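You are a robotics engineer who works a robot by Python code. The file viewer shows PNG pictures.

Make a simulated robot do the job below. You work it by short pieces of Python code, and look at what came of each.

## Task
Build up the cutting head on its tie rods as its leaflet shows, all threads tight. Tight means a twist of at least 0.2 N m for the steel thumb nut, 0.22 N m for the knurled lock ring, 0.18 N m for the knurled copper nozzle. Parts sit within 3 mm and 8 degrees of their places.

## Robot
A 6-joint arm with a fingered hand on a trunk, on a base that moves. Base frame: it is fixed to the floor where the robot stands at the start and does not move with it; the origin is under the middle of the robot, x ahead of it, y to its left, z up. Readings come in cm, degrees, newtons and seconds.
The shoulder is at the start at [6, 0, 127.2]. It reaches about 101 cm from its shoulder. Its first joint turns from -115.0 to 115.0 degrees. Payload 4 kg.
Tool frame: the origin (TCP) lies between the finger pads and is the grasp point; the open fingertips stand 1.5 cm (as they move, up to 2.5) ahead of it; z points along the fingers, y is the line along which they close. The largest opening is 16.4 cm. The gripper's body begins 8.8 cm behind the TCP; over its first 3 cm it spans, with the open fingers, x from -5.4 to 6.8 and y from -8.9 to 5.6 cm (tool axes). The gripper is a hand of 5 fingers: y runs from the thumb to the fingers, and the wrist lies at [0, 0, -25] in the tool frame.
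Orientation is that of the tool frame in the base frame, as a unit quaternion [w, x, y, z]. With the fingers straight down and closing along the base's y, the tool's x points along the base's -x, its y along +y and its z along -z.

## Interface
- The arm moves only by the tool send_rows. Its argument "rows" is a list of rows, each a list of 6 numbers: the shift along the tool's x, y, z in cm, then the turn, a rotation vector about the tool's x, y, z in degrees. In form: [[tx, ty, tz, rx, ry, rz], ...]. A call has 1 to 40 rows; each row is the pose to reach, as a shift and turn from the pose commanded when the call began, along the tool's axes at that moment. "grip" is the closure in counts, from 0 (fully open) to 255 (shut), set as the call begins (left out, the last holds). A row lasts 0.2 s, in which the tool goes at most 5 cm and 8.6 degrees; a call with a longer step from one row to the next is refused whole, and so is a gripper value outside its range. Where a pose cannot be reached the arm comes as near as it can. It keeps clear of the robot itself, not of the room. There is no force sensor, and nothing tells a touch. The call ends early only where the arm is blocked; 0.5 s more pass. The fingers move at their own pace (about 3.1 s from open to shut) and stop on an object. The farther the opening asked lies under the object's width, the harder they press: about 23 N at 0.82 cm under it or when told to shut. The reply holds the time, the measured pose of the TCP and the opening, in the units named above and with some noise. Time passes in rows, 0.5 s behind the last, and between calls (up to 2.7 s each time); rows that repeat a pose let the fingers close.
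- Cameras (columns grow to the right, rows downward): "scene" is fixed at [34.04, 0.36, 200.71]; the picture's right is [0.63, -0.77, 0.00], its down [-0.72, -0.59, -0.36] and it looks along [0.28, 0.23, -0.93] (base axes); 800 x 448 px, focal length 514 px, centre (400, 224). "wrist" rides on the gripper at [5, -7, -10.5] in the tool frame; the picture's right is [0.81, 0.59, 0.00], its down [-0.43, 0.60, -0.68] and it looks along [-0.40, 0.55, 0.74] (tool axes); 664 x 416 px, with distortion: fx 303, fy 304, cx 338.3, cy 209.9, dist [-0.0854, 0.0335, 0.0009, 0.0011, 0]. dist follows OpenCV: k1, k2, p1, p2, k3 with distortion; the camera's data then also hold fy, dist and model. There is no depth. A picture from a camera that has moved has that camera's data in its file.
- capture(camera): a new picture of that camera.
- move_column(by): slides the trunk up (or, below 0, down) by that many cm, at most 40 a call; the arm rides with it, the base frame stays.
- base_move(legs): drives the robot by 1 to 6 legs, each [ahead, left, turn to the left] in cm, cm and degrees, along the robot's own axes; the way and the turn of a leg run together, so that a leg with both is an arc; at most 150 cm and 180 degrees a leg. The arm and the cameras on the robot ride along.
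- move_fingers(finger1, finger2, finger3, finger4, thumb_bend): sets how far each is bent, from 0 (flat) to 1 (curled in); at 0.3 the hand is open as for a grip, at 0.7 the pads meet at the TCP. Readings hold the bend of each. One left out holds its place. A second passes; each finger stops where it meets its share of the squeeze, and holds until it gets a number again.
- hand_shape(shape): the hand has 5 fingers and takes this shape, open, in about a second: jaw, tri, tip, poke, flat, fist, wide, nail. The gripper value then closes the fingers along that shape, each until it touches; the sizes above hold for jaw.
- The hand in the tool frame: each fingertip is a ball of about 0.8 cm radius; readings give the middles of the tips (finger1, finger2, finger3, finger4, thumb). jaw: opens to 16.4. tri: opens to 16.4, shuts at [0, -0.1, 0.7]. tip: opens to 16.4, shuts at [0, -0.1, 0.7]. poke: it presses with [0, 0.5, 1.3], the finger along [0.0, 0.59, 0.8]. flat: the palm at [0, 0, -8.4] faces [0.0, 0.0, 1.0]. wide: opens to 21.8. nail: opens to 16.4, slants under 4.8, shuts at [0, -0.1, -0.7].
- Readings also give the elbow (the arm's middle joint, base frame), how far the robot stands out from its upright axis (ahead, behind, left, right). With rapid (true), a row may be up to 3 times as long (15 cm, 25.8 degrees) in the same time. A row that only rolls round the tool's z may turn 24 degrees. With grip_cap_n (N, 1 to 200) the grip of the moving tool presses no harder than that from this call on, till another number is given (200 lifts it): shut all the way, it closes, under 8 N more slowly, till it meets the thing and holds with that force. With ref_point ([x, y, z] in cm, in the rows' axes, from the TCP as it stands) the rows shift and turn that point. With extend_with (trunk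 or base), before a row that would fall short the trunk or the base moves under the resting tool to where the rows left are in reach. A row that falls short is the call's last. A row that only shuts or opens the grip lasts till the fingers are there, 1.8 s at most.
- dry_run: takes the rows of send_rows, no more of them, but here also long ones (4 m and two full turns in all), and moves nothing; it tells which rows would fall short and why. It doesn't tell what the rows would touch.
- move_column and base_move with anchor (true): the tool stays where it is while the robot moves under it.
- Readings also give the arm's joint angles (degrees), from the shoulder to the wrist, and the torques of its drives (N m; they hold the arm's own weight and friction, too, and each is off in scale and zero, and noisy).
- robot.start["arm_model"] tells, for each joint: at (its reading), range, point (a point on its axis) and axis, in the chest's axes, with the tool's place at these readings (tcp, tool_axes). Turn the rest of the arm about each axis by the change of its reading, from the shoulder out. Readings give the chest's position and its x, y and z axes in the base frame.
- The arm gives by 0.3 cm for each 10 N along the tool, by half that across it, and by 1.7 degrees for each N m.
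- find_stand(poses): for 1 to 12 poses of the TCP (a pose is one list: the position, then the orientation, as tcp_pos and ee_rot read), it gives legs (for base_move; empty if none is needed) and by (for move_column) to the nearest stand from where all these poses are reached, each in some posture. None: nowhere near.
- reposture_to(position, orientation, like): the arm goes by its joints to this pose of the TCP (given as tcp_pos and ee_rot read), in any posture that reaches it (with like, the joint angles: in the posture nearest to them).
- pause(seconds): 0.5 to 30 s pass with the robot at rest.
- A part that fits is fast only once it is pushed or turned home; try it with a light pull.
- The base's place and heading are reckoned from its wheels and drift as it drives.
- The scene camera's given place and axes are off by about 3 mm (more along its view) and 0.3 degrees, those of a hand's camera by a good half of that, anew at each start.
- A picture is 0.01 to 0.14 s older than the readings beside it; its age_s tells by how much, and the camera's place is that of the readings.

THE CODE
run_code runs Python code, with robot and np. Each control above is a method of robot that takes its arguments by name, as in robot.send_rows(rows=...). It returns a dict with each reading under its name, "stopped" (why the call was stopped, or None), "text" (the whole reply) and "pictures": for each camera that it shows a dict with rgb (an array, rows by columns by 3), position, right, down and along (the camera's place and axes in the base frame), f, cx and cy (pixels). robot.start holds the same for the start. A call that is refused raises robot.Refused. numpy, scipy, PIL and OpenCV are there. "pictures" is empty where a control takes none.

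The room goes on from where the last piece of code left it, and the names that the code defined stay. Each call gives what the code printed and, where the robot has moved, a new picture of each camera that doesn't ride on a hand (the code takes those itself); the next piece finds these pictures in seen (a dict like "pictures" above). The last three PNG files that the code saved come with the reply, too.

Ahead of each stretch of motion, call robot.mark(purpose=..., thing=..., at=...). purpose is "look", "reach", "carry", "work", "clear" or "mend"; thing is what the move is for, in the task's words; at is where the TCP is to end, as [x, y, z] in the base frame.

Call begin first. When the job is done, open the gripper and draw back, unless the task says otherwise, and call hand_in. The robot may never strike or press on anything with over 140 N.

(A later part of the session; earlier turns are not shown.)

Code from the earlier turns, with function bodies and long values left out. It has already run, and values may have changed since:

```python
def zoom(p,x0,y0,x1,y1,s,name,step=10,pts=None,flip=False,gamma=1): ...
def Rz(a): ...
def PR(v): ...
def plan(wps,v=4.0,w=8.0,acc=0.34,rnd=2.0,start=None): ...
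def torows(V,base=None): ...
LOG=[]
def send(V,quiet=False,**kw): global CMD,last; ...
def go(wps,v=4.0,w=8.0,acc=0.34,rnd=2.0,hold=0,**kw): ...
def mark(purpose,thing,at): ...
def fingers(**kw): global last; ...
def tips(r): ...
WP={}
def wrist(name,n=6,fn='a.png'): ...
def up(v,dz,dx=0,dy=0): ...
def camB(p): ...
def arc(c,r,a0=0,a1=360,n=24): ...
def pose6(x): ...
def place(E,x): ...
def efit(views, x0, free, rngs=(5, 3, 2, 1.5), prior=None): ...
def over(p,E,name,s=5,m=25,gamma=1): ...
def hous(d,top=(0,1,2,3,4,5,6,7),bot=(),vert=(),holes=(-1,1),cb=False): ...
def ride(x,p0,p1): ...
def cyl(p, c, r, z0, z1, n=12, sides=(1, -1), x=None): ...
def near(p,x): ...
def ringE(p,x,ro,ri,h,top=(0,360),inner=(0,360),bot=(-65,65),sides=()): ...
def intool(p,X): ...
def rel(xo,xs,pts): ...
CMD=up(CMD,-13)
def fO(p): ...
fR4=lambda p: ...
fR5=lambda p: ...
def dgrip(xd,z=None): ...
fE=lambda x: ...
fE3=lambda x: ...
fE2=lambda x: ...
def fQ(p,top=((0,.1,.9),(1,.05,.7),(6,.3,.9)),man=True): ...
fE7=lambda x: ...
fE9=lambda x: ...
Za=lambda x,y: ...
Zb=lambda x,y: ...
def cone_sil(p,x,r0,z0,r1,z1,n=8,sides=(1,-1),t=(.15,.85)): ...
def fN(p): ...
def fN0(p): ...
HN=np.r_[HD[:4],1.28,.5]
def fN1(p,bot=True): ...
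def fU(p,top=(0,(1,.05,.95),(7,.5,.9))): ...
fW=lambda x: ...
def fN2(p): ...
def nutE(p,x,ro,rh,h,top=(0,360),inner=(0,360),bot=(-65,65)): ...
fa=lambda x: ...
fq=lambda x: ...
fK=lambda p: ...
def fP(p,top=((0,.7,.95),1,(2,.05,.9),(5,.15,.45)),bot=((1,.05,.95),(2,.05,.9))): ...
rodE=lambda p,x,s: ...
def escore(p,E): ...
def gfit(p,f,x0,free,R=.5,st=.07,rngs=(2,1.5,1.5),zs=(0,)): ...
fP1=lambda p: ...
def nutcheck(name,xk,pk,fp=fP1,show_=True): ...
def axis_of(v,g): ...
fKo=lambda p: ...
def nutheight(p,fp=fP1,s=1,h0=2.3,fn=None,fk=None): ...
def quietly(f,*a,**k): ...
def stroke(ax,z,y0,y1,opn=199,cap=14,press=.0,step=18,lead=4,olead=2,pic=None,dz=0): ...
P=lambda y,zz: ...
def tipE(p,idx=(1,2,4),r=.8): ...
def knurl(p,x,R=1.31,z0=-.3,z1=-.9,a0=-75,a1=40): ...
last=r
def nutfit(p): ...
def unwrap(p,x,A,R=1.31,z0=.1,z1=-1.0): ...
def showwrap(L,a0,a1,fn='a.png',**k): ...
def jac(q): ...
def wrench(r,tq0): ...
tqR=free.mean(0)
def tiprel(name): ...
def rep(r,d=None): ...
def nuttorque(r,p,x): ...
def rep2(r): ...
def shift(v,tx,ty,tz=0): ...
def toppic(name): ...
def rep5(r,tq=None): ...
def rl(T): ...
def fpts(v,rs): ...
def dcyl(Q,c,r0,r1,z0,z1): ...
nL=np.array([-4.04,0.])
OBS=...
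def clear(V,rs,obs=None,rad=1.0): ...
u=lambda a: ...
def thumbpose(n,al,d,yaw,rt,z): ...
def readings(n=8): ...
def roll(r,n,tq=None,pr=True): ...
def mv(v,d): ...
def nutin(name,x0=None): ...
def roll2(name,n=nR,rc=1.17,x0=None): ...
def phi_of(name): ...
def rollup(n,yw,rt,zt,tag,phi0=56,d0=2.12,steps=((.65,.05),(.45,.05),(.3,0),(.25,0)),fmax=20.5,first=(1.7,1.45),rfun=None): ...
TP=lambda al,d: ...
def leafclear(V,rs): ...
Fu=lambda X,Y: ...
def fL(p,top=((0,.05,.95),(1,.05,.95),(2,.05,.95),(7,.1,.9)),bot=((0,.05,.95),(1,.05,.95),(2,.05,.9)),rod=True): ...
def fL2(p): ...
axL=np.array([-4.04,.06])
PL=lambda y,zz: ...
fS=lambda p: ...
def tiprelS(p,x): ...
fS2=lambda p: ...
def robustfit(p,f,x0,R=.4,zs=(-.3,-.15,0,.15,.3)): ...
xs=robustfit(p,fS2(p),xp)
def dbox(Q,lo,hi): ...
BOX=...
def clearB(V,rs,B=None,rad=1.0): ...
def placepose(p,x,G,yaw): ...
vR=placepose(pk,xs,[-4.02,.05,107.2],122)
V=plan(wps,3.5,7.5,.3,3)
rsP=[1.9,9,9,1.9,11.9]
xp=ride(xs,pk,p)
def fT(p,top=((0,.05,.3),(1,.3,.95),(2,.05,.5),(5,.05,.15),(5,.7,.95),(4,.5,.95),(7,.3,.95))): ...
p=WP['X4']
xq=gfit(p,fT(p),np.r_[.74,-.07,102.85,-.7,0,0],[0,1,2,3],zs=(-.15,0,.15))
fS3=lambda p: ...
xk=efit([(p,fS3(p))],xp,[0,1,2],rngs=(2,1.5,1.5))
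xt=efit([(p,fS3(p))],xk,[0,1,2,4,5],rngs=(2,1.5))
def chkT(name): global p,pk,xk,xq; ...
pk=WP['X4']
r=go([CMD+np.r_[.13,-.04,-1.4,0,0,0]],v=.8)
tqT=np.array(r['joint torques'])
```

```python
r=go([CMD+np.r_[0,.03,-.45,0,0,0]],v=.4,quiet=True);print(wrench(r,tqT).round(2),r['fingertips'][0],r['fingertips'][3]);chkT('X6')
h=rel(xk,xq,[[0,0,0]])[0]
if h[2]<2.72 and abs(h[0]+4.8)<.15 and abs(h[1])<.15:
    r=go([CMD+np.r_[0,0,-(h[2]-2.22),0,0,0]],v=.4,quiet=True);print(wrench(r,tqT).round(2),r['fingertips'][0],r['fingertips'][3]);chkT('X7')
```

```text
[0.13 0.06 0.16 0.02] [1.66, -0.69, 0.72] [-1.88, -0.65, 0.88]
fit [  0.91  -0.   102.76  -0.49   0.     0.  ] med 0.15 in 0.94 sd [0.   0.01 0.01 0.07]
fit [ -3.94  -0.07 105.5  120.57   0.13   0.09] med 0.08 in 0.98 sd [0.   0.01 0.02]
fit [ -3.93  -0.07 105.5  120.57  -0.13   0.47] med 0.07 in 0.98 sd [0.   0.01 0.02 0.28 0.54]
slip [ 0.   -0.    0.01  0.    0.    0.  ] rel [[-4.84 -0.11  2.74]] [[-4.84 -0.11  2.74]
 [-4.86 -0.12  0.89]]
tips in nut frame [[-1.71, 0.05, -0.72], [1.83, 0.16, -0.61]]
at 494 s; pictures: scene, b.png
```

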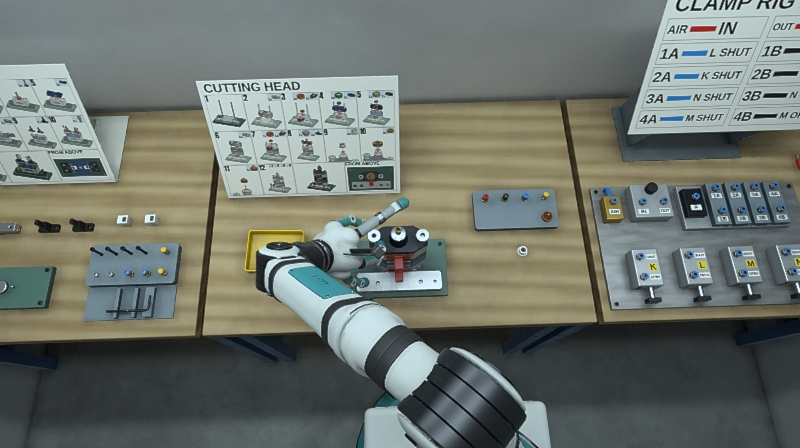

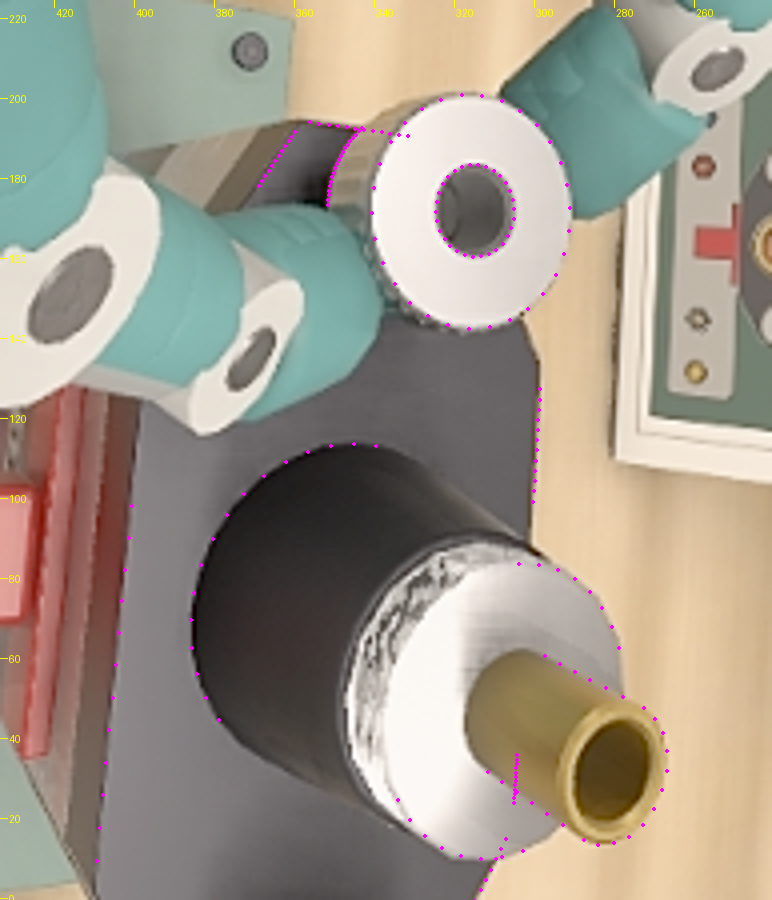

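```python
r=go([CMD+np.r_[.03,.06,-.15,0,0,0],CMD+np.r_[.03,.06,-.42,0,0,0]],v=.25,rnd=.05,quiet=True);print(wrench(r,tqT).round(2),r['fingertips'][0],r['fingertips'][3]);chkT('X7')
```

```text
[0.86 1.48 2.83 0.06] [1.61, -0.72, 0.65] [-1.88, -0.65, 0.88]
fit [  0.85   0.01 102.73  -0.54   0.     0.  ] med 0.14 in 0.93 sd [0.   0.01 0.01 0.07]
fit [ -3.98   0.   105.27 120.56   0.27   0.05] med 0.16 in 0.96 sd [0.   0.01 0.02]
fit [ -3.98  -0.   105.28 120.56  -0.8   -0.33] med 0.09 in 0.99 sd [0.   0.01 0.02 0.   0.  ]
slip [-0.05  0.05  0.14  0.    0.    0.  ] rel [[-4.82 -0.05  2.54]] [[-4.82 -0.06  2.55]
 [-4.81 -0.08  0.7 ]]
tips in nut frame [[-1.74, 0.06, -0.78], [1.76, 0.14, -0.75]]
at 495 s; pictures: scene, b.png
```

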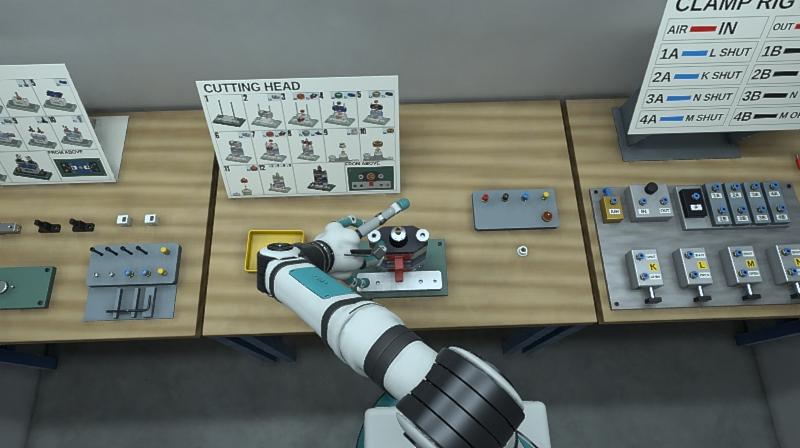

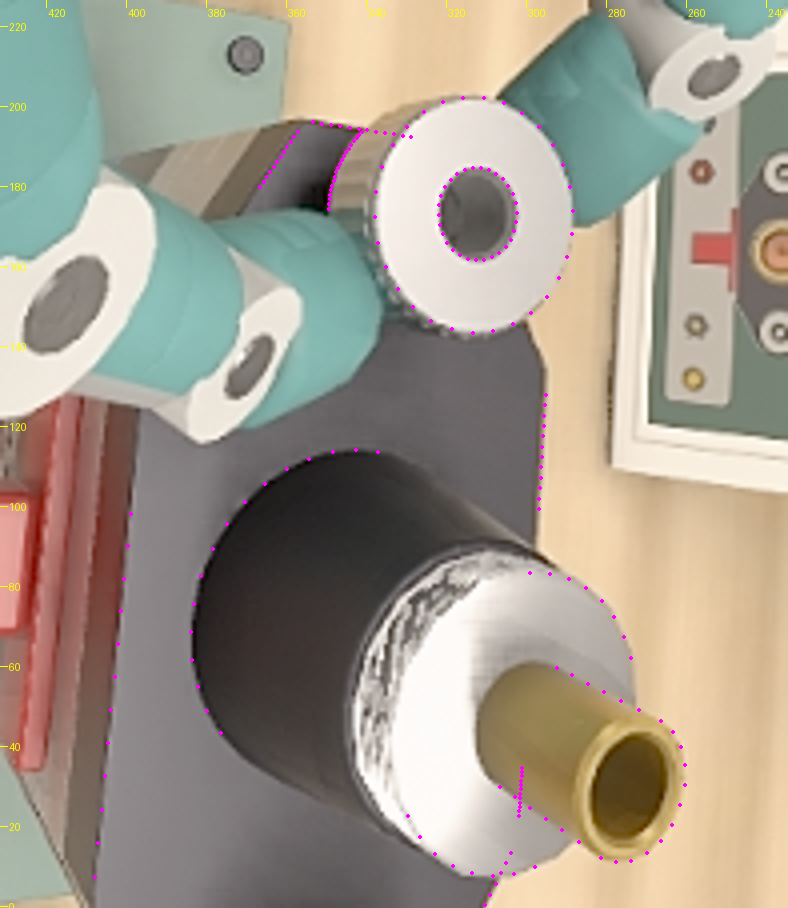

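```python
t0=None
for c,r in LOG:
    if 270<r['clock']<296:
        if t0 is None: t0=np.array(r['joint torques'])
        print(r['clock'],c[:4].round(2),wrench(r,tqR).round(2),rl(r['fingertips'])[0][[1,2,4]])
for k in ['Q3','Q4','Q5','Q7','Q8','Q9','Q10','Q11','Qs']:
    print(k,WP[k]['r']['clock'],end=' ')
    import io,contextlib
    s_=io.StringIO()
    with contextlib.redirect_stdout(s_): nutheight(WP[k],fP1,1,WP[k]['cmd'][2]-102.9,fk=fK)
    print(s_.getvalue().strip().split('\n')[-1])
zoom(WP['X7'],280,135,350,205,12,'a.png',flip=True,gamma=.6)
zoom(WP['V9'],270,20,350,100,12,'b.png',flip=True,gamma=.6)
```

```text
270.5 [  5.69  -0.1  107.15  18.  ] [ 0.07 -0.05 -0.62 -0.06] [1.7  1.63 1.93]
271.6 [  5.52   0.31 105.92  18.  ] [ 0.13  0.48  0.02 -0.04] [1.81 1.63 1.93]
272.7 [  5.61   0.19 105.52  18.  ] [ 0.6   1.58  0.88 -0.02] [1.74 1.63 1.93]
273.6 [  5.63   0.16 105.22  18.  ] [ 1.2   0.69  3.1  -0.01] [1.74 1.63 1.93]
275.7 [  5.61   0.   105.18 -54.  ] [ 2.57 -3.65  2.56 -0.01] [1.74 1.63 1.93]
277.3 [  5.57   0.02 105.3   18.  ] [-0.2  -0.06  0.03  0.01] [2.59 2.64 2.51]
279.9 [  5.57   0.02 105.18 -54.  ] [-0.78 -0.8  -3.07 -0.  ] [1.82 1.95 1.67]
282.1 [  5.57   0.02 105.28  18.  ] [0.21 0.44 0.6  0.01] [2.62 2.55 2.63]
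284.0 [  5.57   0.02 105.16 -54.  ] [-1.75  2.4  -1.9   0.01] [1.77 1.84 1.8 ]
285.7 [  5.57   0.02 105.25  18.  ] [ 0.12 -0.11 -0.38 -0.07] [2.67 2.59 2.6 ]
286.6 [  5.57   0.02 105.2   17.4 ] [ 1.05 -0.76  1.28  0.  ] [1.77 1.99 2.02]
287.9 [  5.57   0.02 105.1  -54.  ] [ 0.69 -1.6   0.06 -0.  ] [1.85 1.85 1.81]
289.6 [  5.57   0.02 105.22  18.  ] [-0.    0.33 -0.21  0.  ] [2.56 2.5  2.55]
291.8 [  5.57   0.02 105.1  -54.  ] [ 0.43 -1.59  1.62  0.03] [1.7  1.8  1.82]
293.4 [  5.57   0.02 105.2   18.  ] [-0.28 -0.22 -0.23  0.05] [2.67 2.57 2.53]
295.5 [  5.57   0.02 105.08 -54.  ] [ 0.44 -1.4  -0.46 -0.03] [1.81 1.8  1.77]
Q3 271.6 rel [[4.68 0.14 2.86]] h on axis 2.969 tool [ 0.17 -0.02  0.13]
Q4 272.7 rel [[4.77 0.04 2.5 ]] h on axis 2.531 tool [ 0.17 -0.02  0.14]
Q5 273.6 rel [[ 4.77 -0.06  2.42]] h on axis 2.338 tool [ 0.21 -0.08 -0.  ]
Q7 277.3 rel [[ 4.79 -0.03  2.38]] h on axis 2.344 tool [-0.01  0.07  0.07]
Q8 282.1 rel [[ 4.8  -0.02  2.35]] h on axis 2.332 tool [0.   0.12 0.06]
Q9 285.7 rel [[ 4.78 -0.04  2.35]] h on axis 2.296 tool [0.05 0.06 0.  ]
Q10 289.6 rel [[ 4.8  -0.01  2.27]] h on axis 2.264 tool [ 0.05  0.07 -0.  ]
Q11 293.4 rel [[4.79 0.   2.23]] h on axis 2.231 tool [0.04 0.1  0.03]
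Qs 372.8 rel [[ 4.79 -0.03  1.88]] h on axis 1.842 tool [0.04 0.11 0.03]
at 495 s; pictures: a.png, b.png
```

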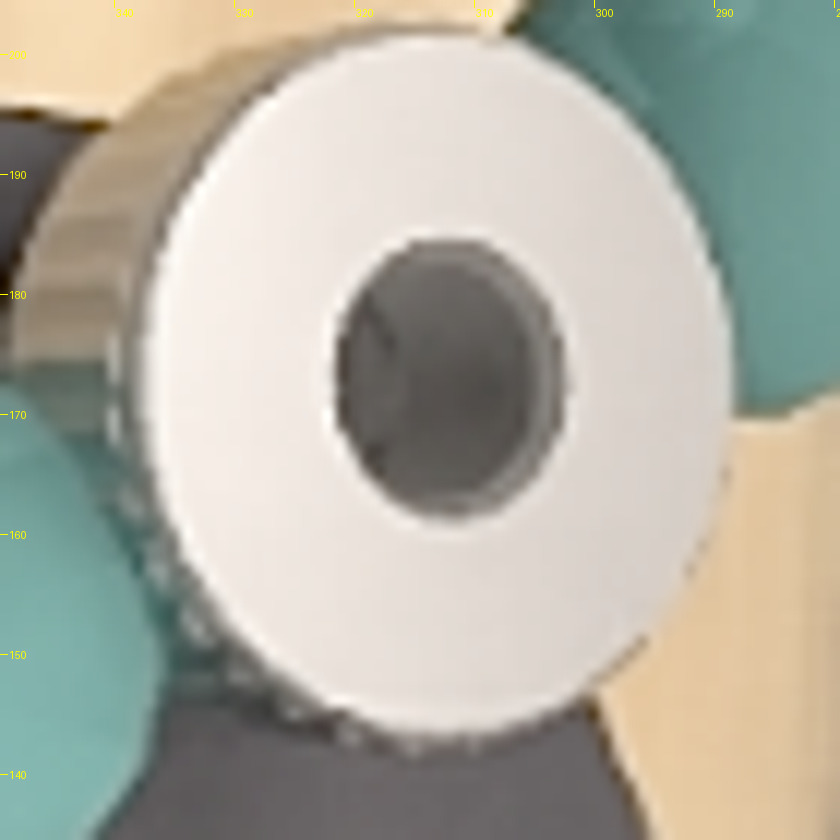

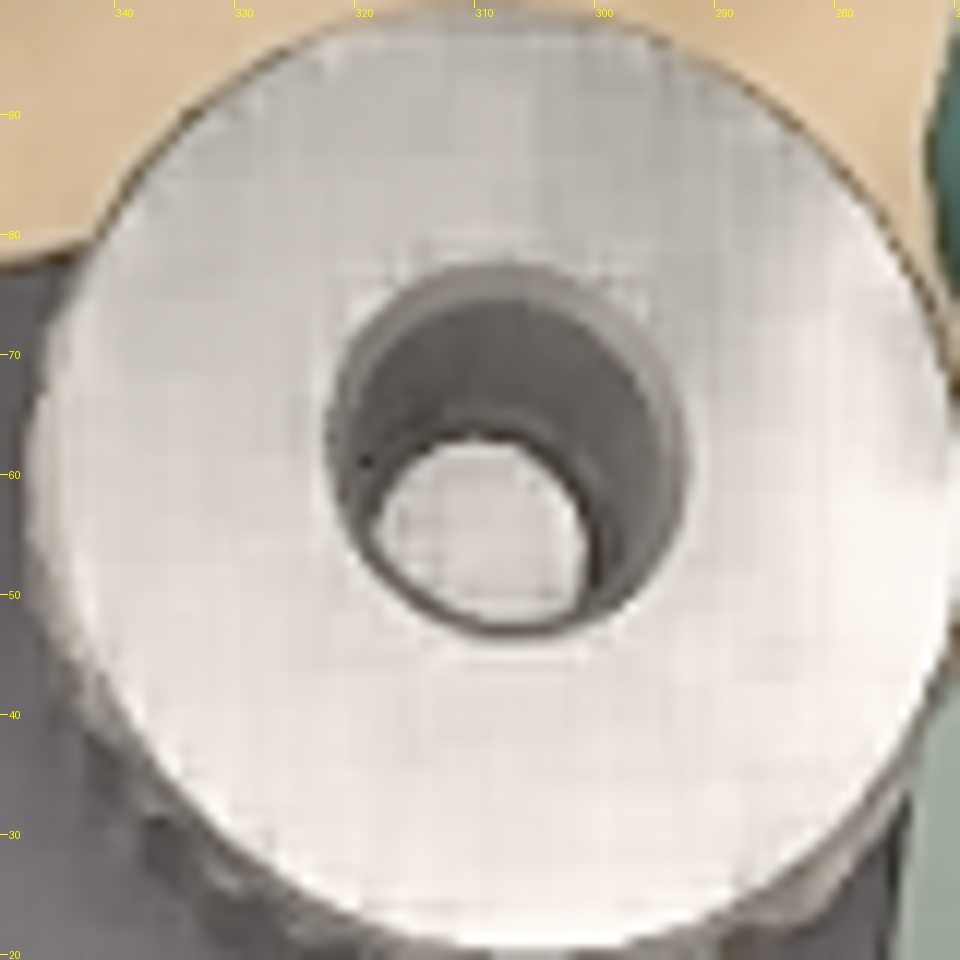

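```python
def rotabout(v,c,da,dz=0):
    R=Rz(da)[:2,:2];w=v.copy();w[:2]=c[:2]+R@(v[:2]-c[:2]);w[2]+=dz;w[3]+=da;w[4:]=R@v[4:];return w
pc,Rc=PR(CMD);cN=pc+Rc@intool(pk,xk[:3]);print(cN)
V=np.array([rotabout(CMD,cN,-a,-.06*min(1,a/6)) for a in (3,8,14,20,24,26)])
t=robot.dry_run(rows=torows(V))['text'];print(t[:200]);print(clearB(V,rsP,{k:BOX[k] for k in ['stackB','stackC','handle']}),clear(V,rsP,{k:OBS[k] for k in ['cone','tube']}))
if 'every row is in reach' in t:
    mark('work','second thumb nut',V[-1]);r=send(V);print(wrench(r,tqT).round(2),r['fingertips'][0],r['fingertips'][3])
    chkT('X8')
```

```text
[ -3.94483706   0.16646352 104.99720154]
every row is in reach
fingertips at the last pose, as now bent (base frame): [[56.3, 24.1, 104.2], [49.9, 25.5, 98.6], [56.7, 33.5, 99.3], [58.7, 26.7, 104.3], [62.1, 20.3, 113.3]]
{'stackB': [0.1, 4.6, 6.1, 0.4, 9.2], 'stackC': [0.2, 4.9, 5.5, 0.5, 9.2], 'handle': [3.6, 5.4, 11.6, 6.2, 11.8]} {'cone': [1.34, 8.3, 10.02, 2.63, 6.2], 'tube': [3.35, 11.63, 12.96, 4.41, 4.02]}
t 496.2 meas [ -5.12  -0.19 104.36  96.05   9.36 -42.16] d [-0.09 -0.08  0.1   0.05  0.41 -0.11] w 9.83 q [-43.9, 25.4, 0.0, 102.3, -36.4, 80.4, -36.9] tq [1.98, -18.42, 0.82, -5.79, -0.47, 0.16, -0.02] chest z 114.2 
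[-0.15  1.62  1.89  0.05] [1.73, -0.84, 0.72] [-1.88, -0.65, 0.88]
fit [  0.87  -0.12 102.84  -0.4    0.     0.  ] med 0.15 in 0.84 sd [0.01 0.01 0.01 0.09]
fit [ -3.98  -0.11 105.35  94.75   0.41  -0.19] med 0.15 in 1.0 sd [0. 0. 0.]
fit [ -3.99  -0.13 105.39  94.75  -0.82   0.37] med 0.09 in 0.99 sd [0.01 0.01 0.02 0.01 0.01]
slip [ 0.05 -0.04  0.03  0.    0.    0.  ] rel [[-4.85 -0.02  2.5 ]] [[-4.85 -0.04  2.54]
 [-4.86 -0.07  0.69]]
tips in nut frame [[-1.81, -0.04, -0.79], [1.81, 0.18, -0.78]]
at 496 s; pictures: scene, b.png
```

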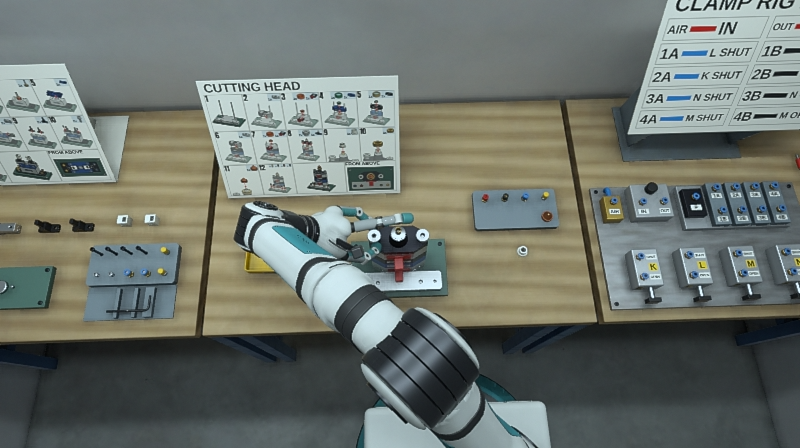

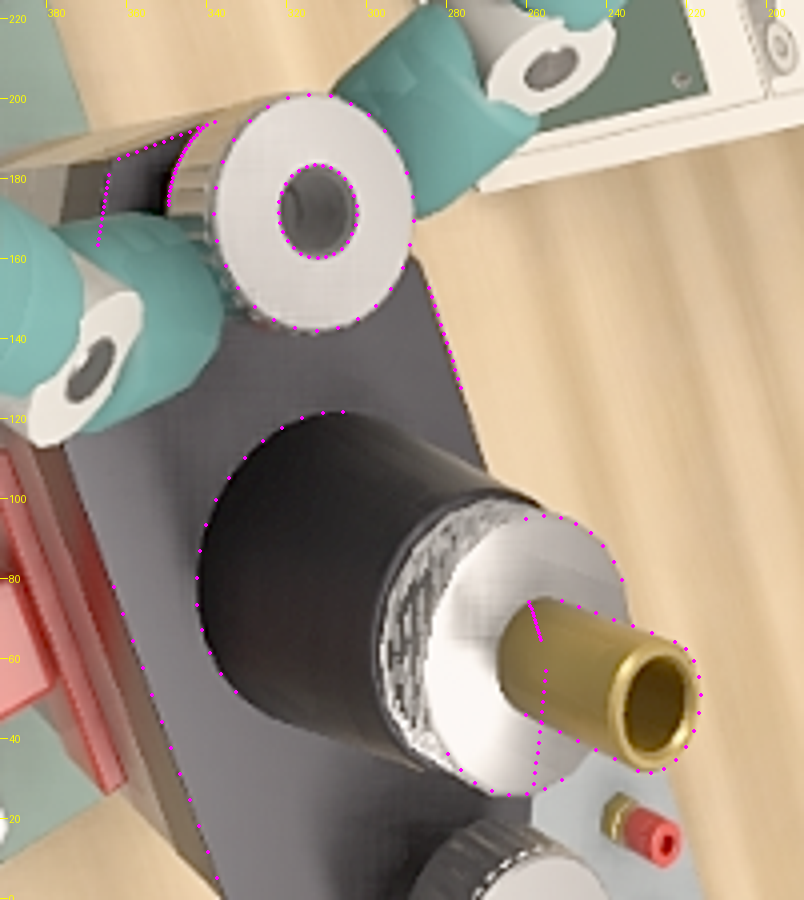

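```python
r=fingers(finger1=.575,finger4=.575)
chkT('X9')
```

```text
bend [0.58, 0.3, 0.3, 0.58, 0.0] r [ 3.3   8.81  9.03  3.25 11.93] z [ 0.7   0.7   0.67  0.71 -1.32] lat [-0.02 -0.05  0.03  0.14  0.06] w 9.94
fit [  0.84  -0.13 102.7   -0.26   0.     0.  ] med 0.12 in 0.94 sd [0.01 0.   0.01 0.07]
fit [ -4.    -0.12 105.2   94.66   0.26  -0.22] med 0.17 in 0.96 sd [0.   0.   0.01]
fit [ -4.    -0.12 105.19  94.66  -1.86  -0.15] med 0.11 in 0.99 sd [0.   0.01 0.01 0.29 0.19]
slip [-0.05 -0.05  0.09  0.    0.    0.  ] rel [[-4.84 -0.01  2.5 ]] [[-4.83 -0.01  2.5 ]
 [-4.83 -0.07  0.65]]
tips in nut frame [[-3.17, -0.27, -0.86], [3.08, 0.14, -0.5]]
at 497 s; pictures: scene, b.png
```

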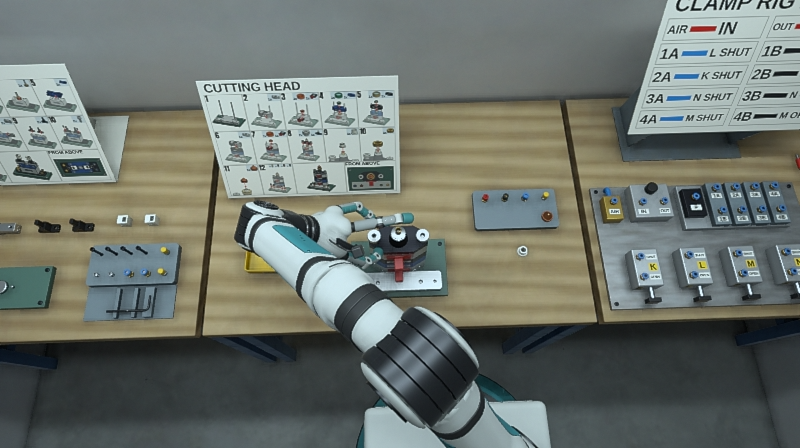

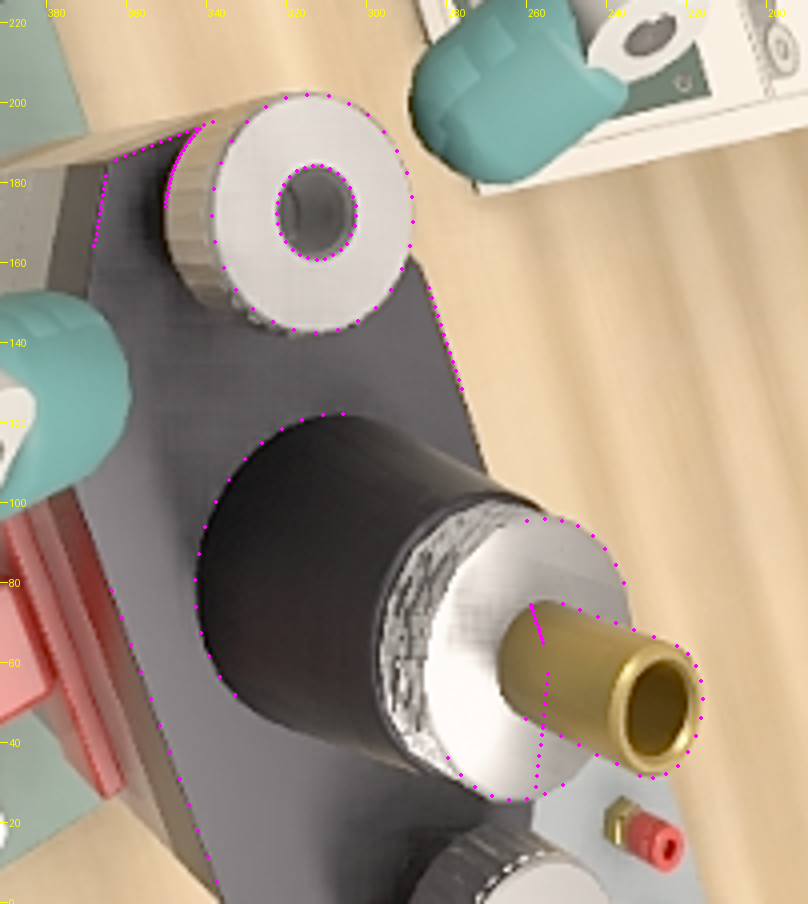

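```python
Hh=PL(54,108.0)
wps=[up(CMD,3.5,-1.0,0),np.r_[-4.6,0,110.3,60,2,-6],PL(54,109.6),Hh]
V=plan(wps,1.6,6,.34,1.2);print(len(V))
mins={}
for i,v in enumerate(V):
    for sp in (2.3,4.5):
        t=(i+1)*.2;rs_=[min(11.8,3.3+sp*t),max(2.7,9-sp*t),max(2.7,9-sp*t),min(11.8,3.3+sp*t),max(2.7,11.9-sp*t)]
        c=clear(v,rs_,{'cone':OBS['cone'],'tube':OBS['tube'],'nutL':(nL,1.32,1.32,104,105.3)});c.update(clearB(v,rs_,{k:BOX[k] for k in ['stackB','stackC']}))
        for k in c: mins[k]=np.minimum(mins.get(k,99),c[k])
print(mins);print(robot.dry_run(rows=torows(V))['text'][:120])
```

```text
15
{'cone': array([2.62, 5.16, 3.94, 3.58, 0.97]), 'tube': array([4.12, 5.92, 4.66, 4.71, 1.17]), 'nutL': array([1.22, 1.35, 1.38, 1.29, 1.33]), 'stackB': array([1.4, 4. , 3.5, 1.9, 3.4]), 'stackC': array([2. , 3.1, 3.7, 2.5, 3.4])}
would fall short: row 2, 3, 4 (row 2: joint 5 at its end (1 is at the shoulder); short by 0.9 cm and 0.0 degrees; anothe
at 497 s; pictures: scene
```

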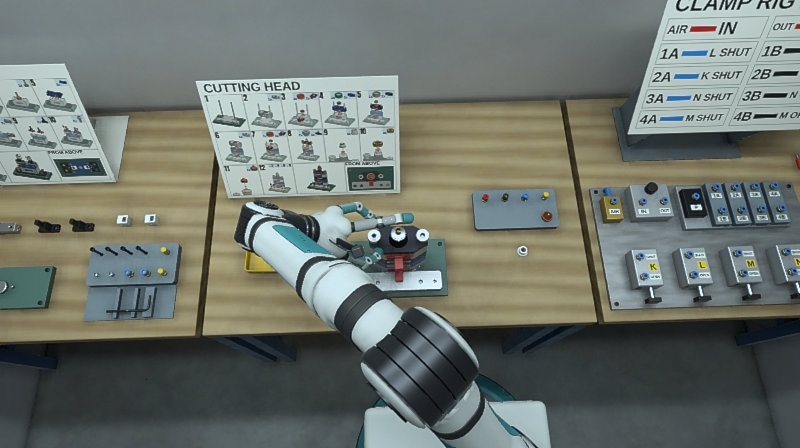

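```python
w0=up(CMD,3.5,-.5,0);w0[4:]*=.76
wps=[w0,np.r_[-4.6,0,110.3,60,2,-6],PL(54,109.6),Hh]
V=plan(wps,1.6,6.5,.34,1.2);print(len(V))
mins={}
for i,v in enumerate(V):
    for sp in (2.3,4.5):
        t=(i+1)*.2;rs_=[min(11.8,3.3+sp*t),max(2.7,9-sp*t),max(2.7,9-sp*t),min(11.8,3.3+sp*t),max(2.7,11.9-sp*t)]
        c=clear(v,rs_,{'cone':OBS['cone'],'tube':OBS['tube'],'nutL':(nL,1.32,1.32,104,105.3)});c.update(clearB(v,rs_,{k:BOX[k] for k in ['stackB','stackC']}))
        for k in c: mins[k]=np.minimum(mins.get(k,99),c[k])
print(mins);t=robot.dry_run(rows=torows(V))['text'];print(t[:120])
if 'every row is in reach' in t and min(m.min() for m in mins.values())>.6:
    mark('reach','second thumb nut',PL(54,105.3));r=send(V,grip=195,grip_cap_n=10);tips(r);tqL=np.array(r['joint torques'])
    p=wrist('Y0');xk,xq=nutheight(p,fL2,-1,2.45);pc,Rc=PR(CMD);print('nut in CMD coords',(pc+Rc@intool(p,xk[:3])).round(2))
```

```text
13
{'cone': array([2.56, 5.16, 3.94, 3.52, 1.03]), 'tube': array([4.04, 5.92, 4.66, 3.94, 0.9 ]), 'nutL': array([1.24, 1.35, 1.38, 1.29, 1.33]), 'stackB': array([1.3, 4.2, 3.5, 1.9, 3.4]), 'stackC': array([2. , 3.6, 3.7, 2.5, 3.4])}
every row is in reach
fingertips at the last pose, as now bent (base frame): [[54.4, 24.1, 107.4], [51.6, 32.0, 107.4], 
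t 500.3 meas [ -4.02  -0.12 108.09  53.99   0.09  -0.07] d [ 0.02 -0.18  0.09 -0.01  0.09 -0.07] w 4.06 q [-24.3, 7.7, 0.0, 110.1, -0.1, 61.8, -29.8] tq [1.49, -15.68, 0.79, -6.74, -0.02, -0.12, -0.04] chest z 114.2 
bend [0.02, 0.62, 0.62, 0.0, 0.6] r [11.52  2.46  2.46 11.63  2.63] z [-0.72  0.55  0.57 -0.93  0.54] lat [ 0.03 -0.02  0.09  0.03  0.02] w 4.06
fit [  0.7   -0.11 102.96  -0.33   0.     0.  ] med 0.21 in 0.99 sd [0.01 0.01 0.02 0.08]
fit [ -4.07  -0.07 105.32   0.     0.     0.  ] med 0.18 in 0.92 sd [0.01 0.02 0.03]
rel [[-4.77  0.01  2.36]] h on axis 2.361 tool [0.06 0.14 2.78]
nut in CMD coords [ -4.19   0.1  105.22]
at 500 s; pictures: scene, a.png
```

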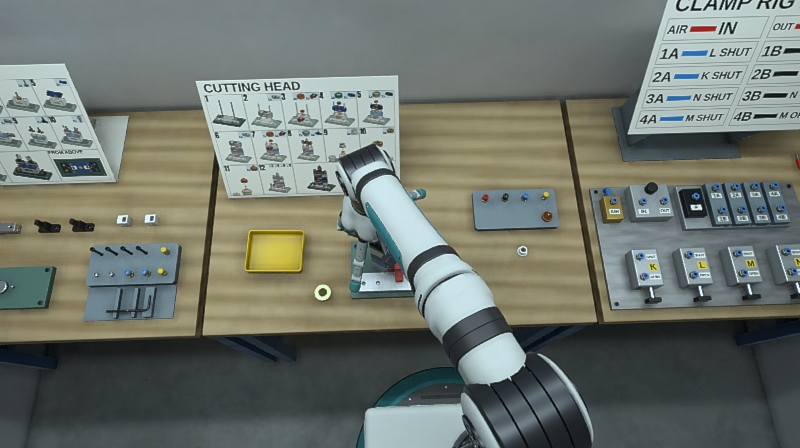

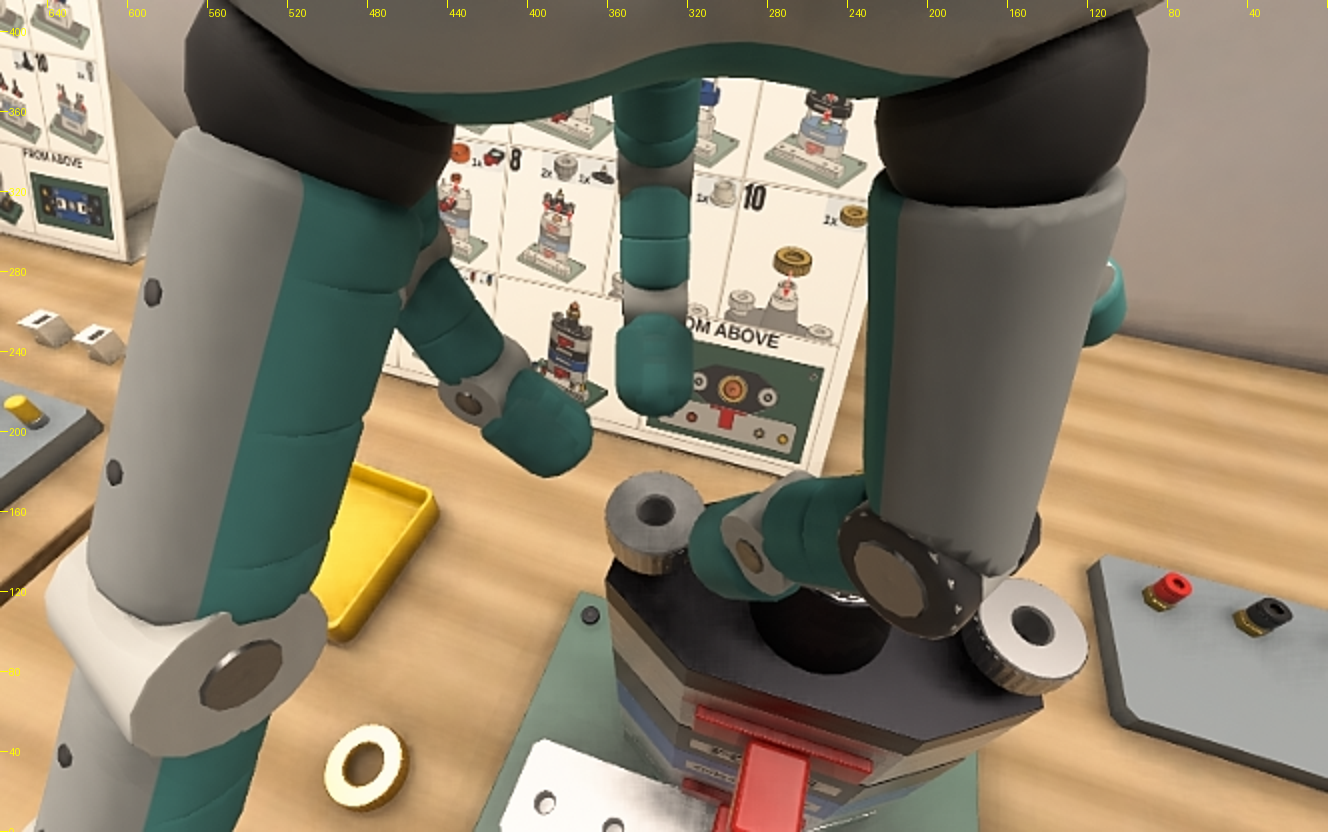

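```python
r=go([PL(54,105.17)],v=1.2,quiet=True)
p=wrist('Y1',fn=None);xk,xq=nutheight(p,fL2,-1,2.36)
mark('work','second thumb nut',PL(0,104.8))
r=send([PL(53.7,105.17),PL(53.4,105.17),PL(53.1,105.17),PL(52.8,105.1)],grip=255,grip_cap_n=11,quiet=True);tips(r);print(wrench(r,tqL).round(2))
p=wrist('Y2');xk,xq=nutheight(p,fL2,-1,2.36,fk=fK)
```

```text
fit [  0.79  -0.13 103.02  -0.24   0.     0.  ] med 0.24 in 0.97 sd [0.01 0.01 0.01 0.08]
fit [ -3.99  -0.05 105.35   0.     0.     0.  ] med 0.11 in 0.9 sd [0.01 0.02 0.02]
rel [[-4.78  0.07  2.32]] h on axis 2.395 tool [0.02 0.07 0.01]
bend [0.07, 0.65, 0.65, 0.06, 0.64] r [11.42  1.88  1.86 11.51  1.97] z [-0.82  0.57  0.58 -0.83  0.63] lat [-0.05 -0.05  0.01 -0.08  0.01] w 2.28
[ 0.28  0.22 -0.08 -0.03]
fit [  0.76  -0.16 103.01  -0.36   0.     0.  ] med 0.25 in 0.97 sd [0.01 0.01 0.01 0.08]
fit [ -4.    -0.09 105.33   0.     0.     0.  ] med 0.24 in 0.89 sd [0.01 0.02 0.02]
rel [[-4.76  0.04  2.32]] h on axis 2.356 tool [ 0.07  0.09 -0.14]
at 503 s; pictures: scene, a.png
```

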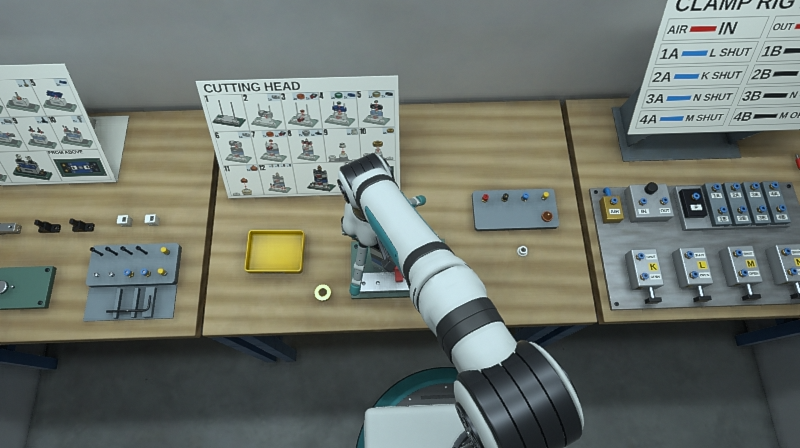

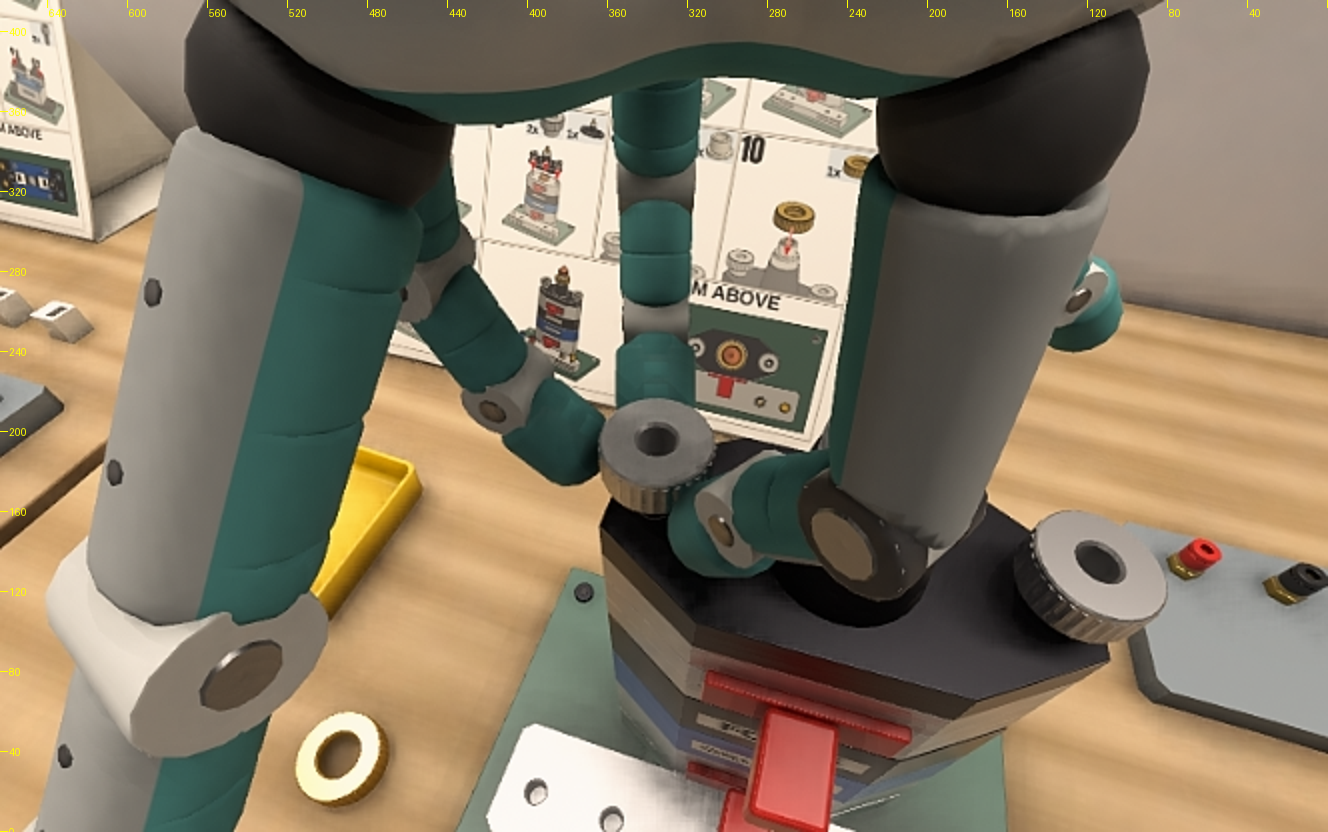

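```python
def okgrip(r,lo=1.6,hi=2.15):
    a=rl(r['fingertips'])[0][[1,2,4]];return lo<a.mean()<hi and not r['stopped']
r=send([PL(y,105.0) for y in (48,38,28,20)],quiet=True);tips(r);print(wrench(r,tqL).round(2))
if okgrip(r):
    r=send([PL(y,104.99) for y in (12,0,-11,-18)],quiet=True);tips(r);print(wrench(r,tqL).round(2))
p=wrist('Y3')
```

```text
bend [0.23, 0.65, 0.66, 0.18, 0.64] r [ 9.82  1.78  1.68 10.25  1.97] z [0.27 0.59 0.62 0.14 0.63] lat [ 0.09  0.04 -0.    0.95  0.01] w 2.18
[ 3.36 -3.56 -0.65  0.78]
bend [0.27, 0.65, 0.65, 0.17, 0.65] r [ 9.42  1.84  1.87 10.45  1.8 ] z [0.51 0.59 0.57 0.04 0.59] lat [ 0.01 -0.02 -0.05  0.05 -0.04] w 2.25
[-0.29 -0.22  0.12  0.05]
at 506 s; pictures: scene, a.png
```

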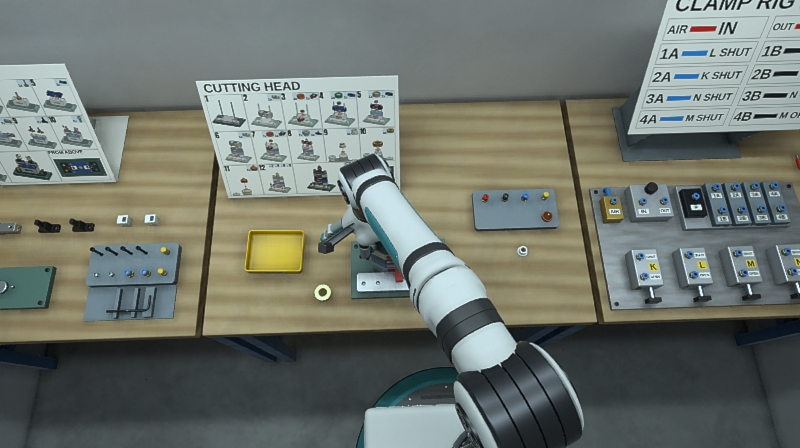

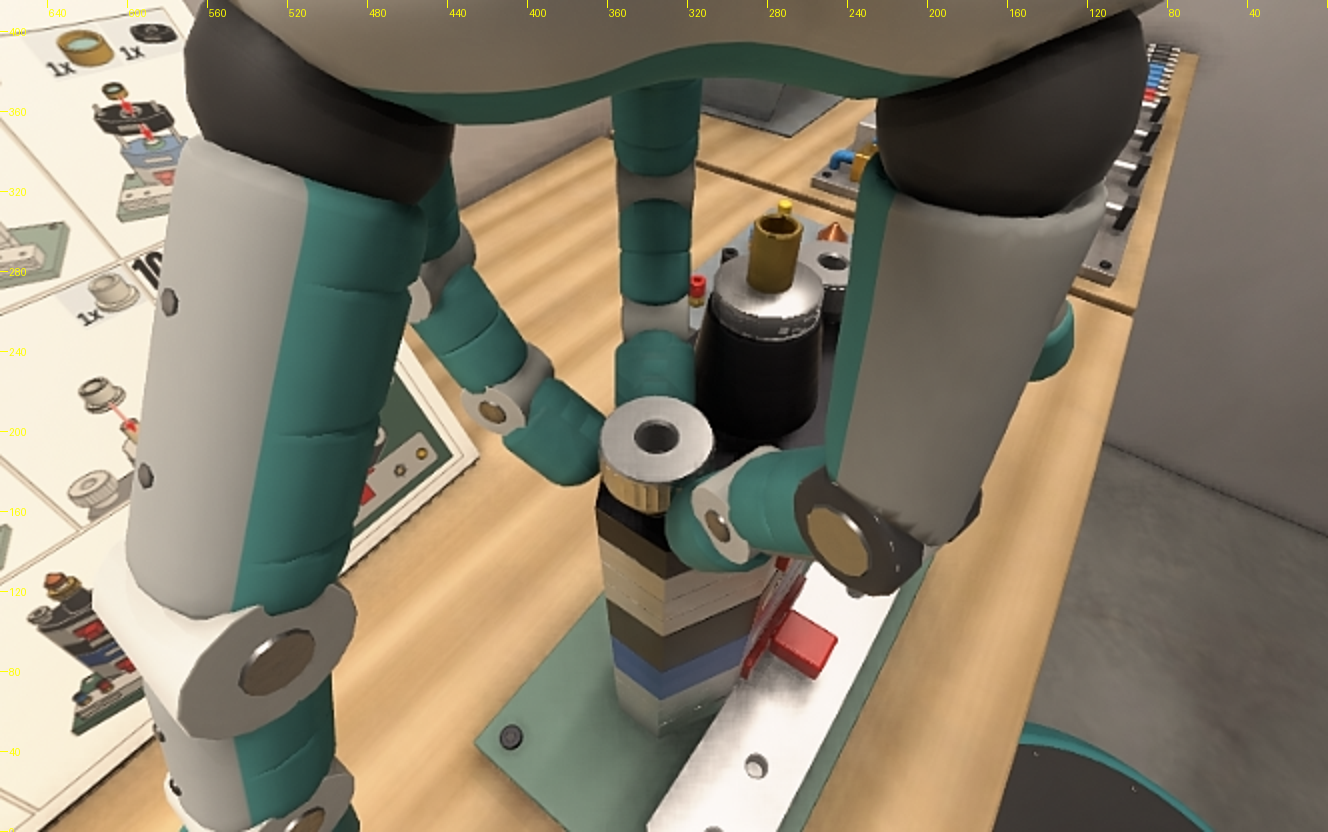

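```python
def fq(**kw):
    global last
    r=robot.move_fingers(**kw);last=r;return r
def fstroke(ax,z,y0,y1,opn=.615,cl=(.662,.662,.668),press=.03,pic=None,cap=None,step=18,pr=True):
    Pp=lambda y,zz:np.r_[ax[0],ax[1],zz,y,0,0]
    fq(finger1=0.,finger4=0.,finger2=opn,finger3=opn,thumb_bend=opn)
    n=int(np.ceil(abs(y0-CMD[3])/23.));kw={'grip_cap_n':cap} if cap else {}
    r=send([Pp(y,z) for y in np.linspace(CMD[3],y0,n+1)[1:]],quiet=True,**kw)
    if r['stopped']: return r
    if pic: wrist(pic,fn=None)
    fq(finger2=cl[0],finger3=cl[1],thumb_bend=cl[2])
    n=int(np.ceil(abs(y1-y0)/step))
    r=send([Pp(y,z-press) for y in np.linspace(y0,y1,n+1)[1:]],quiet=True)
    if pr: a,l,zz=rl(r['fingertips']);print(r['clock'],'z %.3f'%z,'W',wrench(r,tqL).round(2),'r',a,'l',l,'tz',zz[[1,2,4]])
    return r
def hq(name,h0):
    s_=io.StringIO()
    with contextlib.redirect_stdout(s_): xk,xq=nutheight(WP[name],fL2,-1,h0)
    WP[name]['xk']=xk;WP[name]['xq']=xq;L=s_.getvalue().strip().split('\n');print(name,L[-1]);return float(L[-1].split('h on axis')[1].split()[0])
z=105.12
r=fstroke(axL,z,54,-18,pic='Y4',cap=30,press=.1);hq('Y4',2.35)
p=wrist('Y5')
```

```text
510.8 z 105.120 W [ 1.98 -0.86  0.72  0.06] r [11.77  1.88  1.83 11.68  1.77] l [ 0.05 -0.17 -0.1  -0.01 -0.02] tz [0.66 0.76 0.67]
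Y4 rel [[-4.77  0.04  2.32]] h on axis 2.348 tool [ 0.03  0.13 -0.06]
at 511 s; pictures: scene, a.png
```

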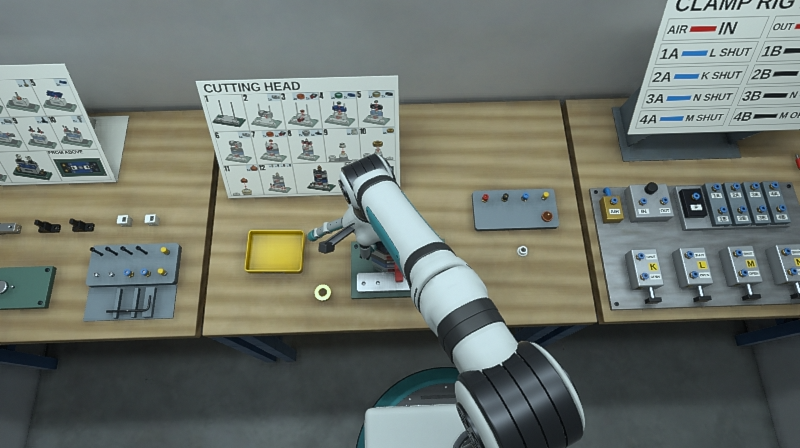

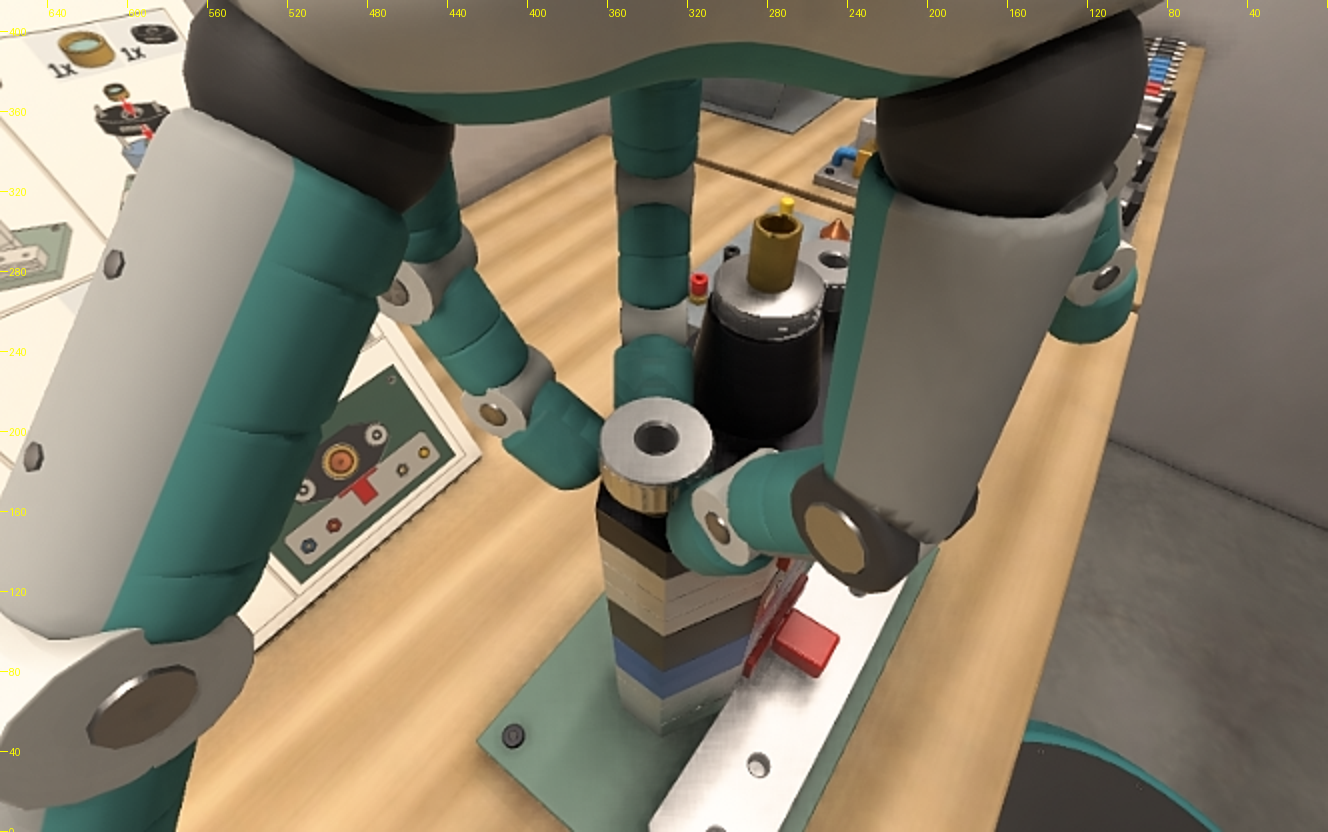

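```python
HL=[]
def ratchet(n,tag,z,dz=.025,press=.06):
    for i in range(n):
        nm='%s%d'%(tag,i);r=fstroke(axL,z,54,-18,pic=nm,press=press);HL.append(hq(nm,HL[-1] if HL else 2.33));z-=dz
        a,l,zz=rl(r['fingertips'])
        if not okgrip(r) or wrench(r,tqL)[3]>.11: print('check');break
    return z
z=ratchet(4,'Ya',105.16)
def rknurl(k):
    p=WP[k];xq=quietly(gfit,p,fL2(p),np.r_[.74,-.07,102.9,-.5,0,0],[0,1,2,3],zs=(-.15,0,.15));t,R=pose6(xq)
    return p,quietly(efit,[(p,lambda x:ringE(p,x,1.26,.5,1.12,bot=None))],np.r_[t+R@[4.8,0,1.84],0,0,0],[0,1,2],rngs=(2,1.5))
s_=io.StringIO()
with contextlib.redirect_stdout(s_): L=[rknurl(k) for k in ['W3','W4','W5','Y1','Y4','Ya3']]
showwrap(L,160,280,fn='b.png')
```

```text
515.5 z 105.160 W [ 2.   -1.37  1.12  0.01] r [11.77  1.85  1.78 11.68  1.86] l [ 0.05 -0.21 -0.08 -0.01  0.04] tz [0.8  0.81 0.65]
Ya0 rel [[-4.75  0.    2.33]] h on axis 2.318 tool [ 0.07  0.12 -0.03]
520.9 z 105.135 W [ 0.44 -0.94 -3.29  0.01] r [11.77  1.84  1.79 11.68  1.8 ] l [ 0.05 -0.21 -0.07 -0.01 -0.07] tz [0.72 0.67 0.67]
Ya1 rel [[-4.77  0.05  2.26]] h on axis 2.31 tool [0.03 0.07 0.01]
526.4 z 105.110 W [-2.11  0.05 -0.61 -0.03] r [11.77  1.83  1.97 11.68  1.76] l [ 0.05  0.23  0.15 -0.01  0.02] tz [0.73 0.73 0.84]
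Ya2 rel [[-4.78  0.06  2.21]] h on axis 2.263 tool [0.02 0.17 0.01]
531.1 z 105.085 W [-0.7  -3.7  -0.94  0.05] r [11.77  1.67  1.64 11.68  1.85] l [ 0.05 -0.1   0.03 -0.01  0.02] tz [0.75 0.86 0.62]
Ya3 rel [[-4.75  0.01  2.26]] h on axis 2.248 tool [0.02 0.05 0.04]
at 531 s; pictures: scene, b.png
```

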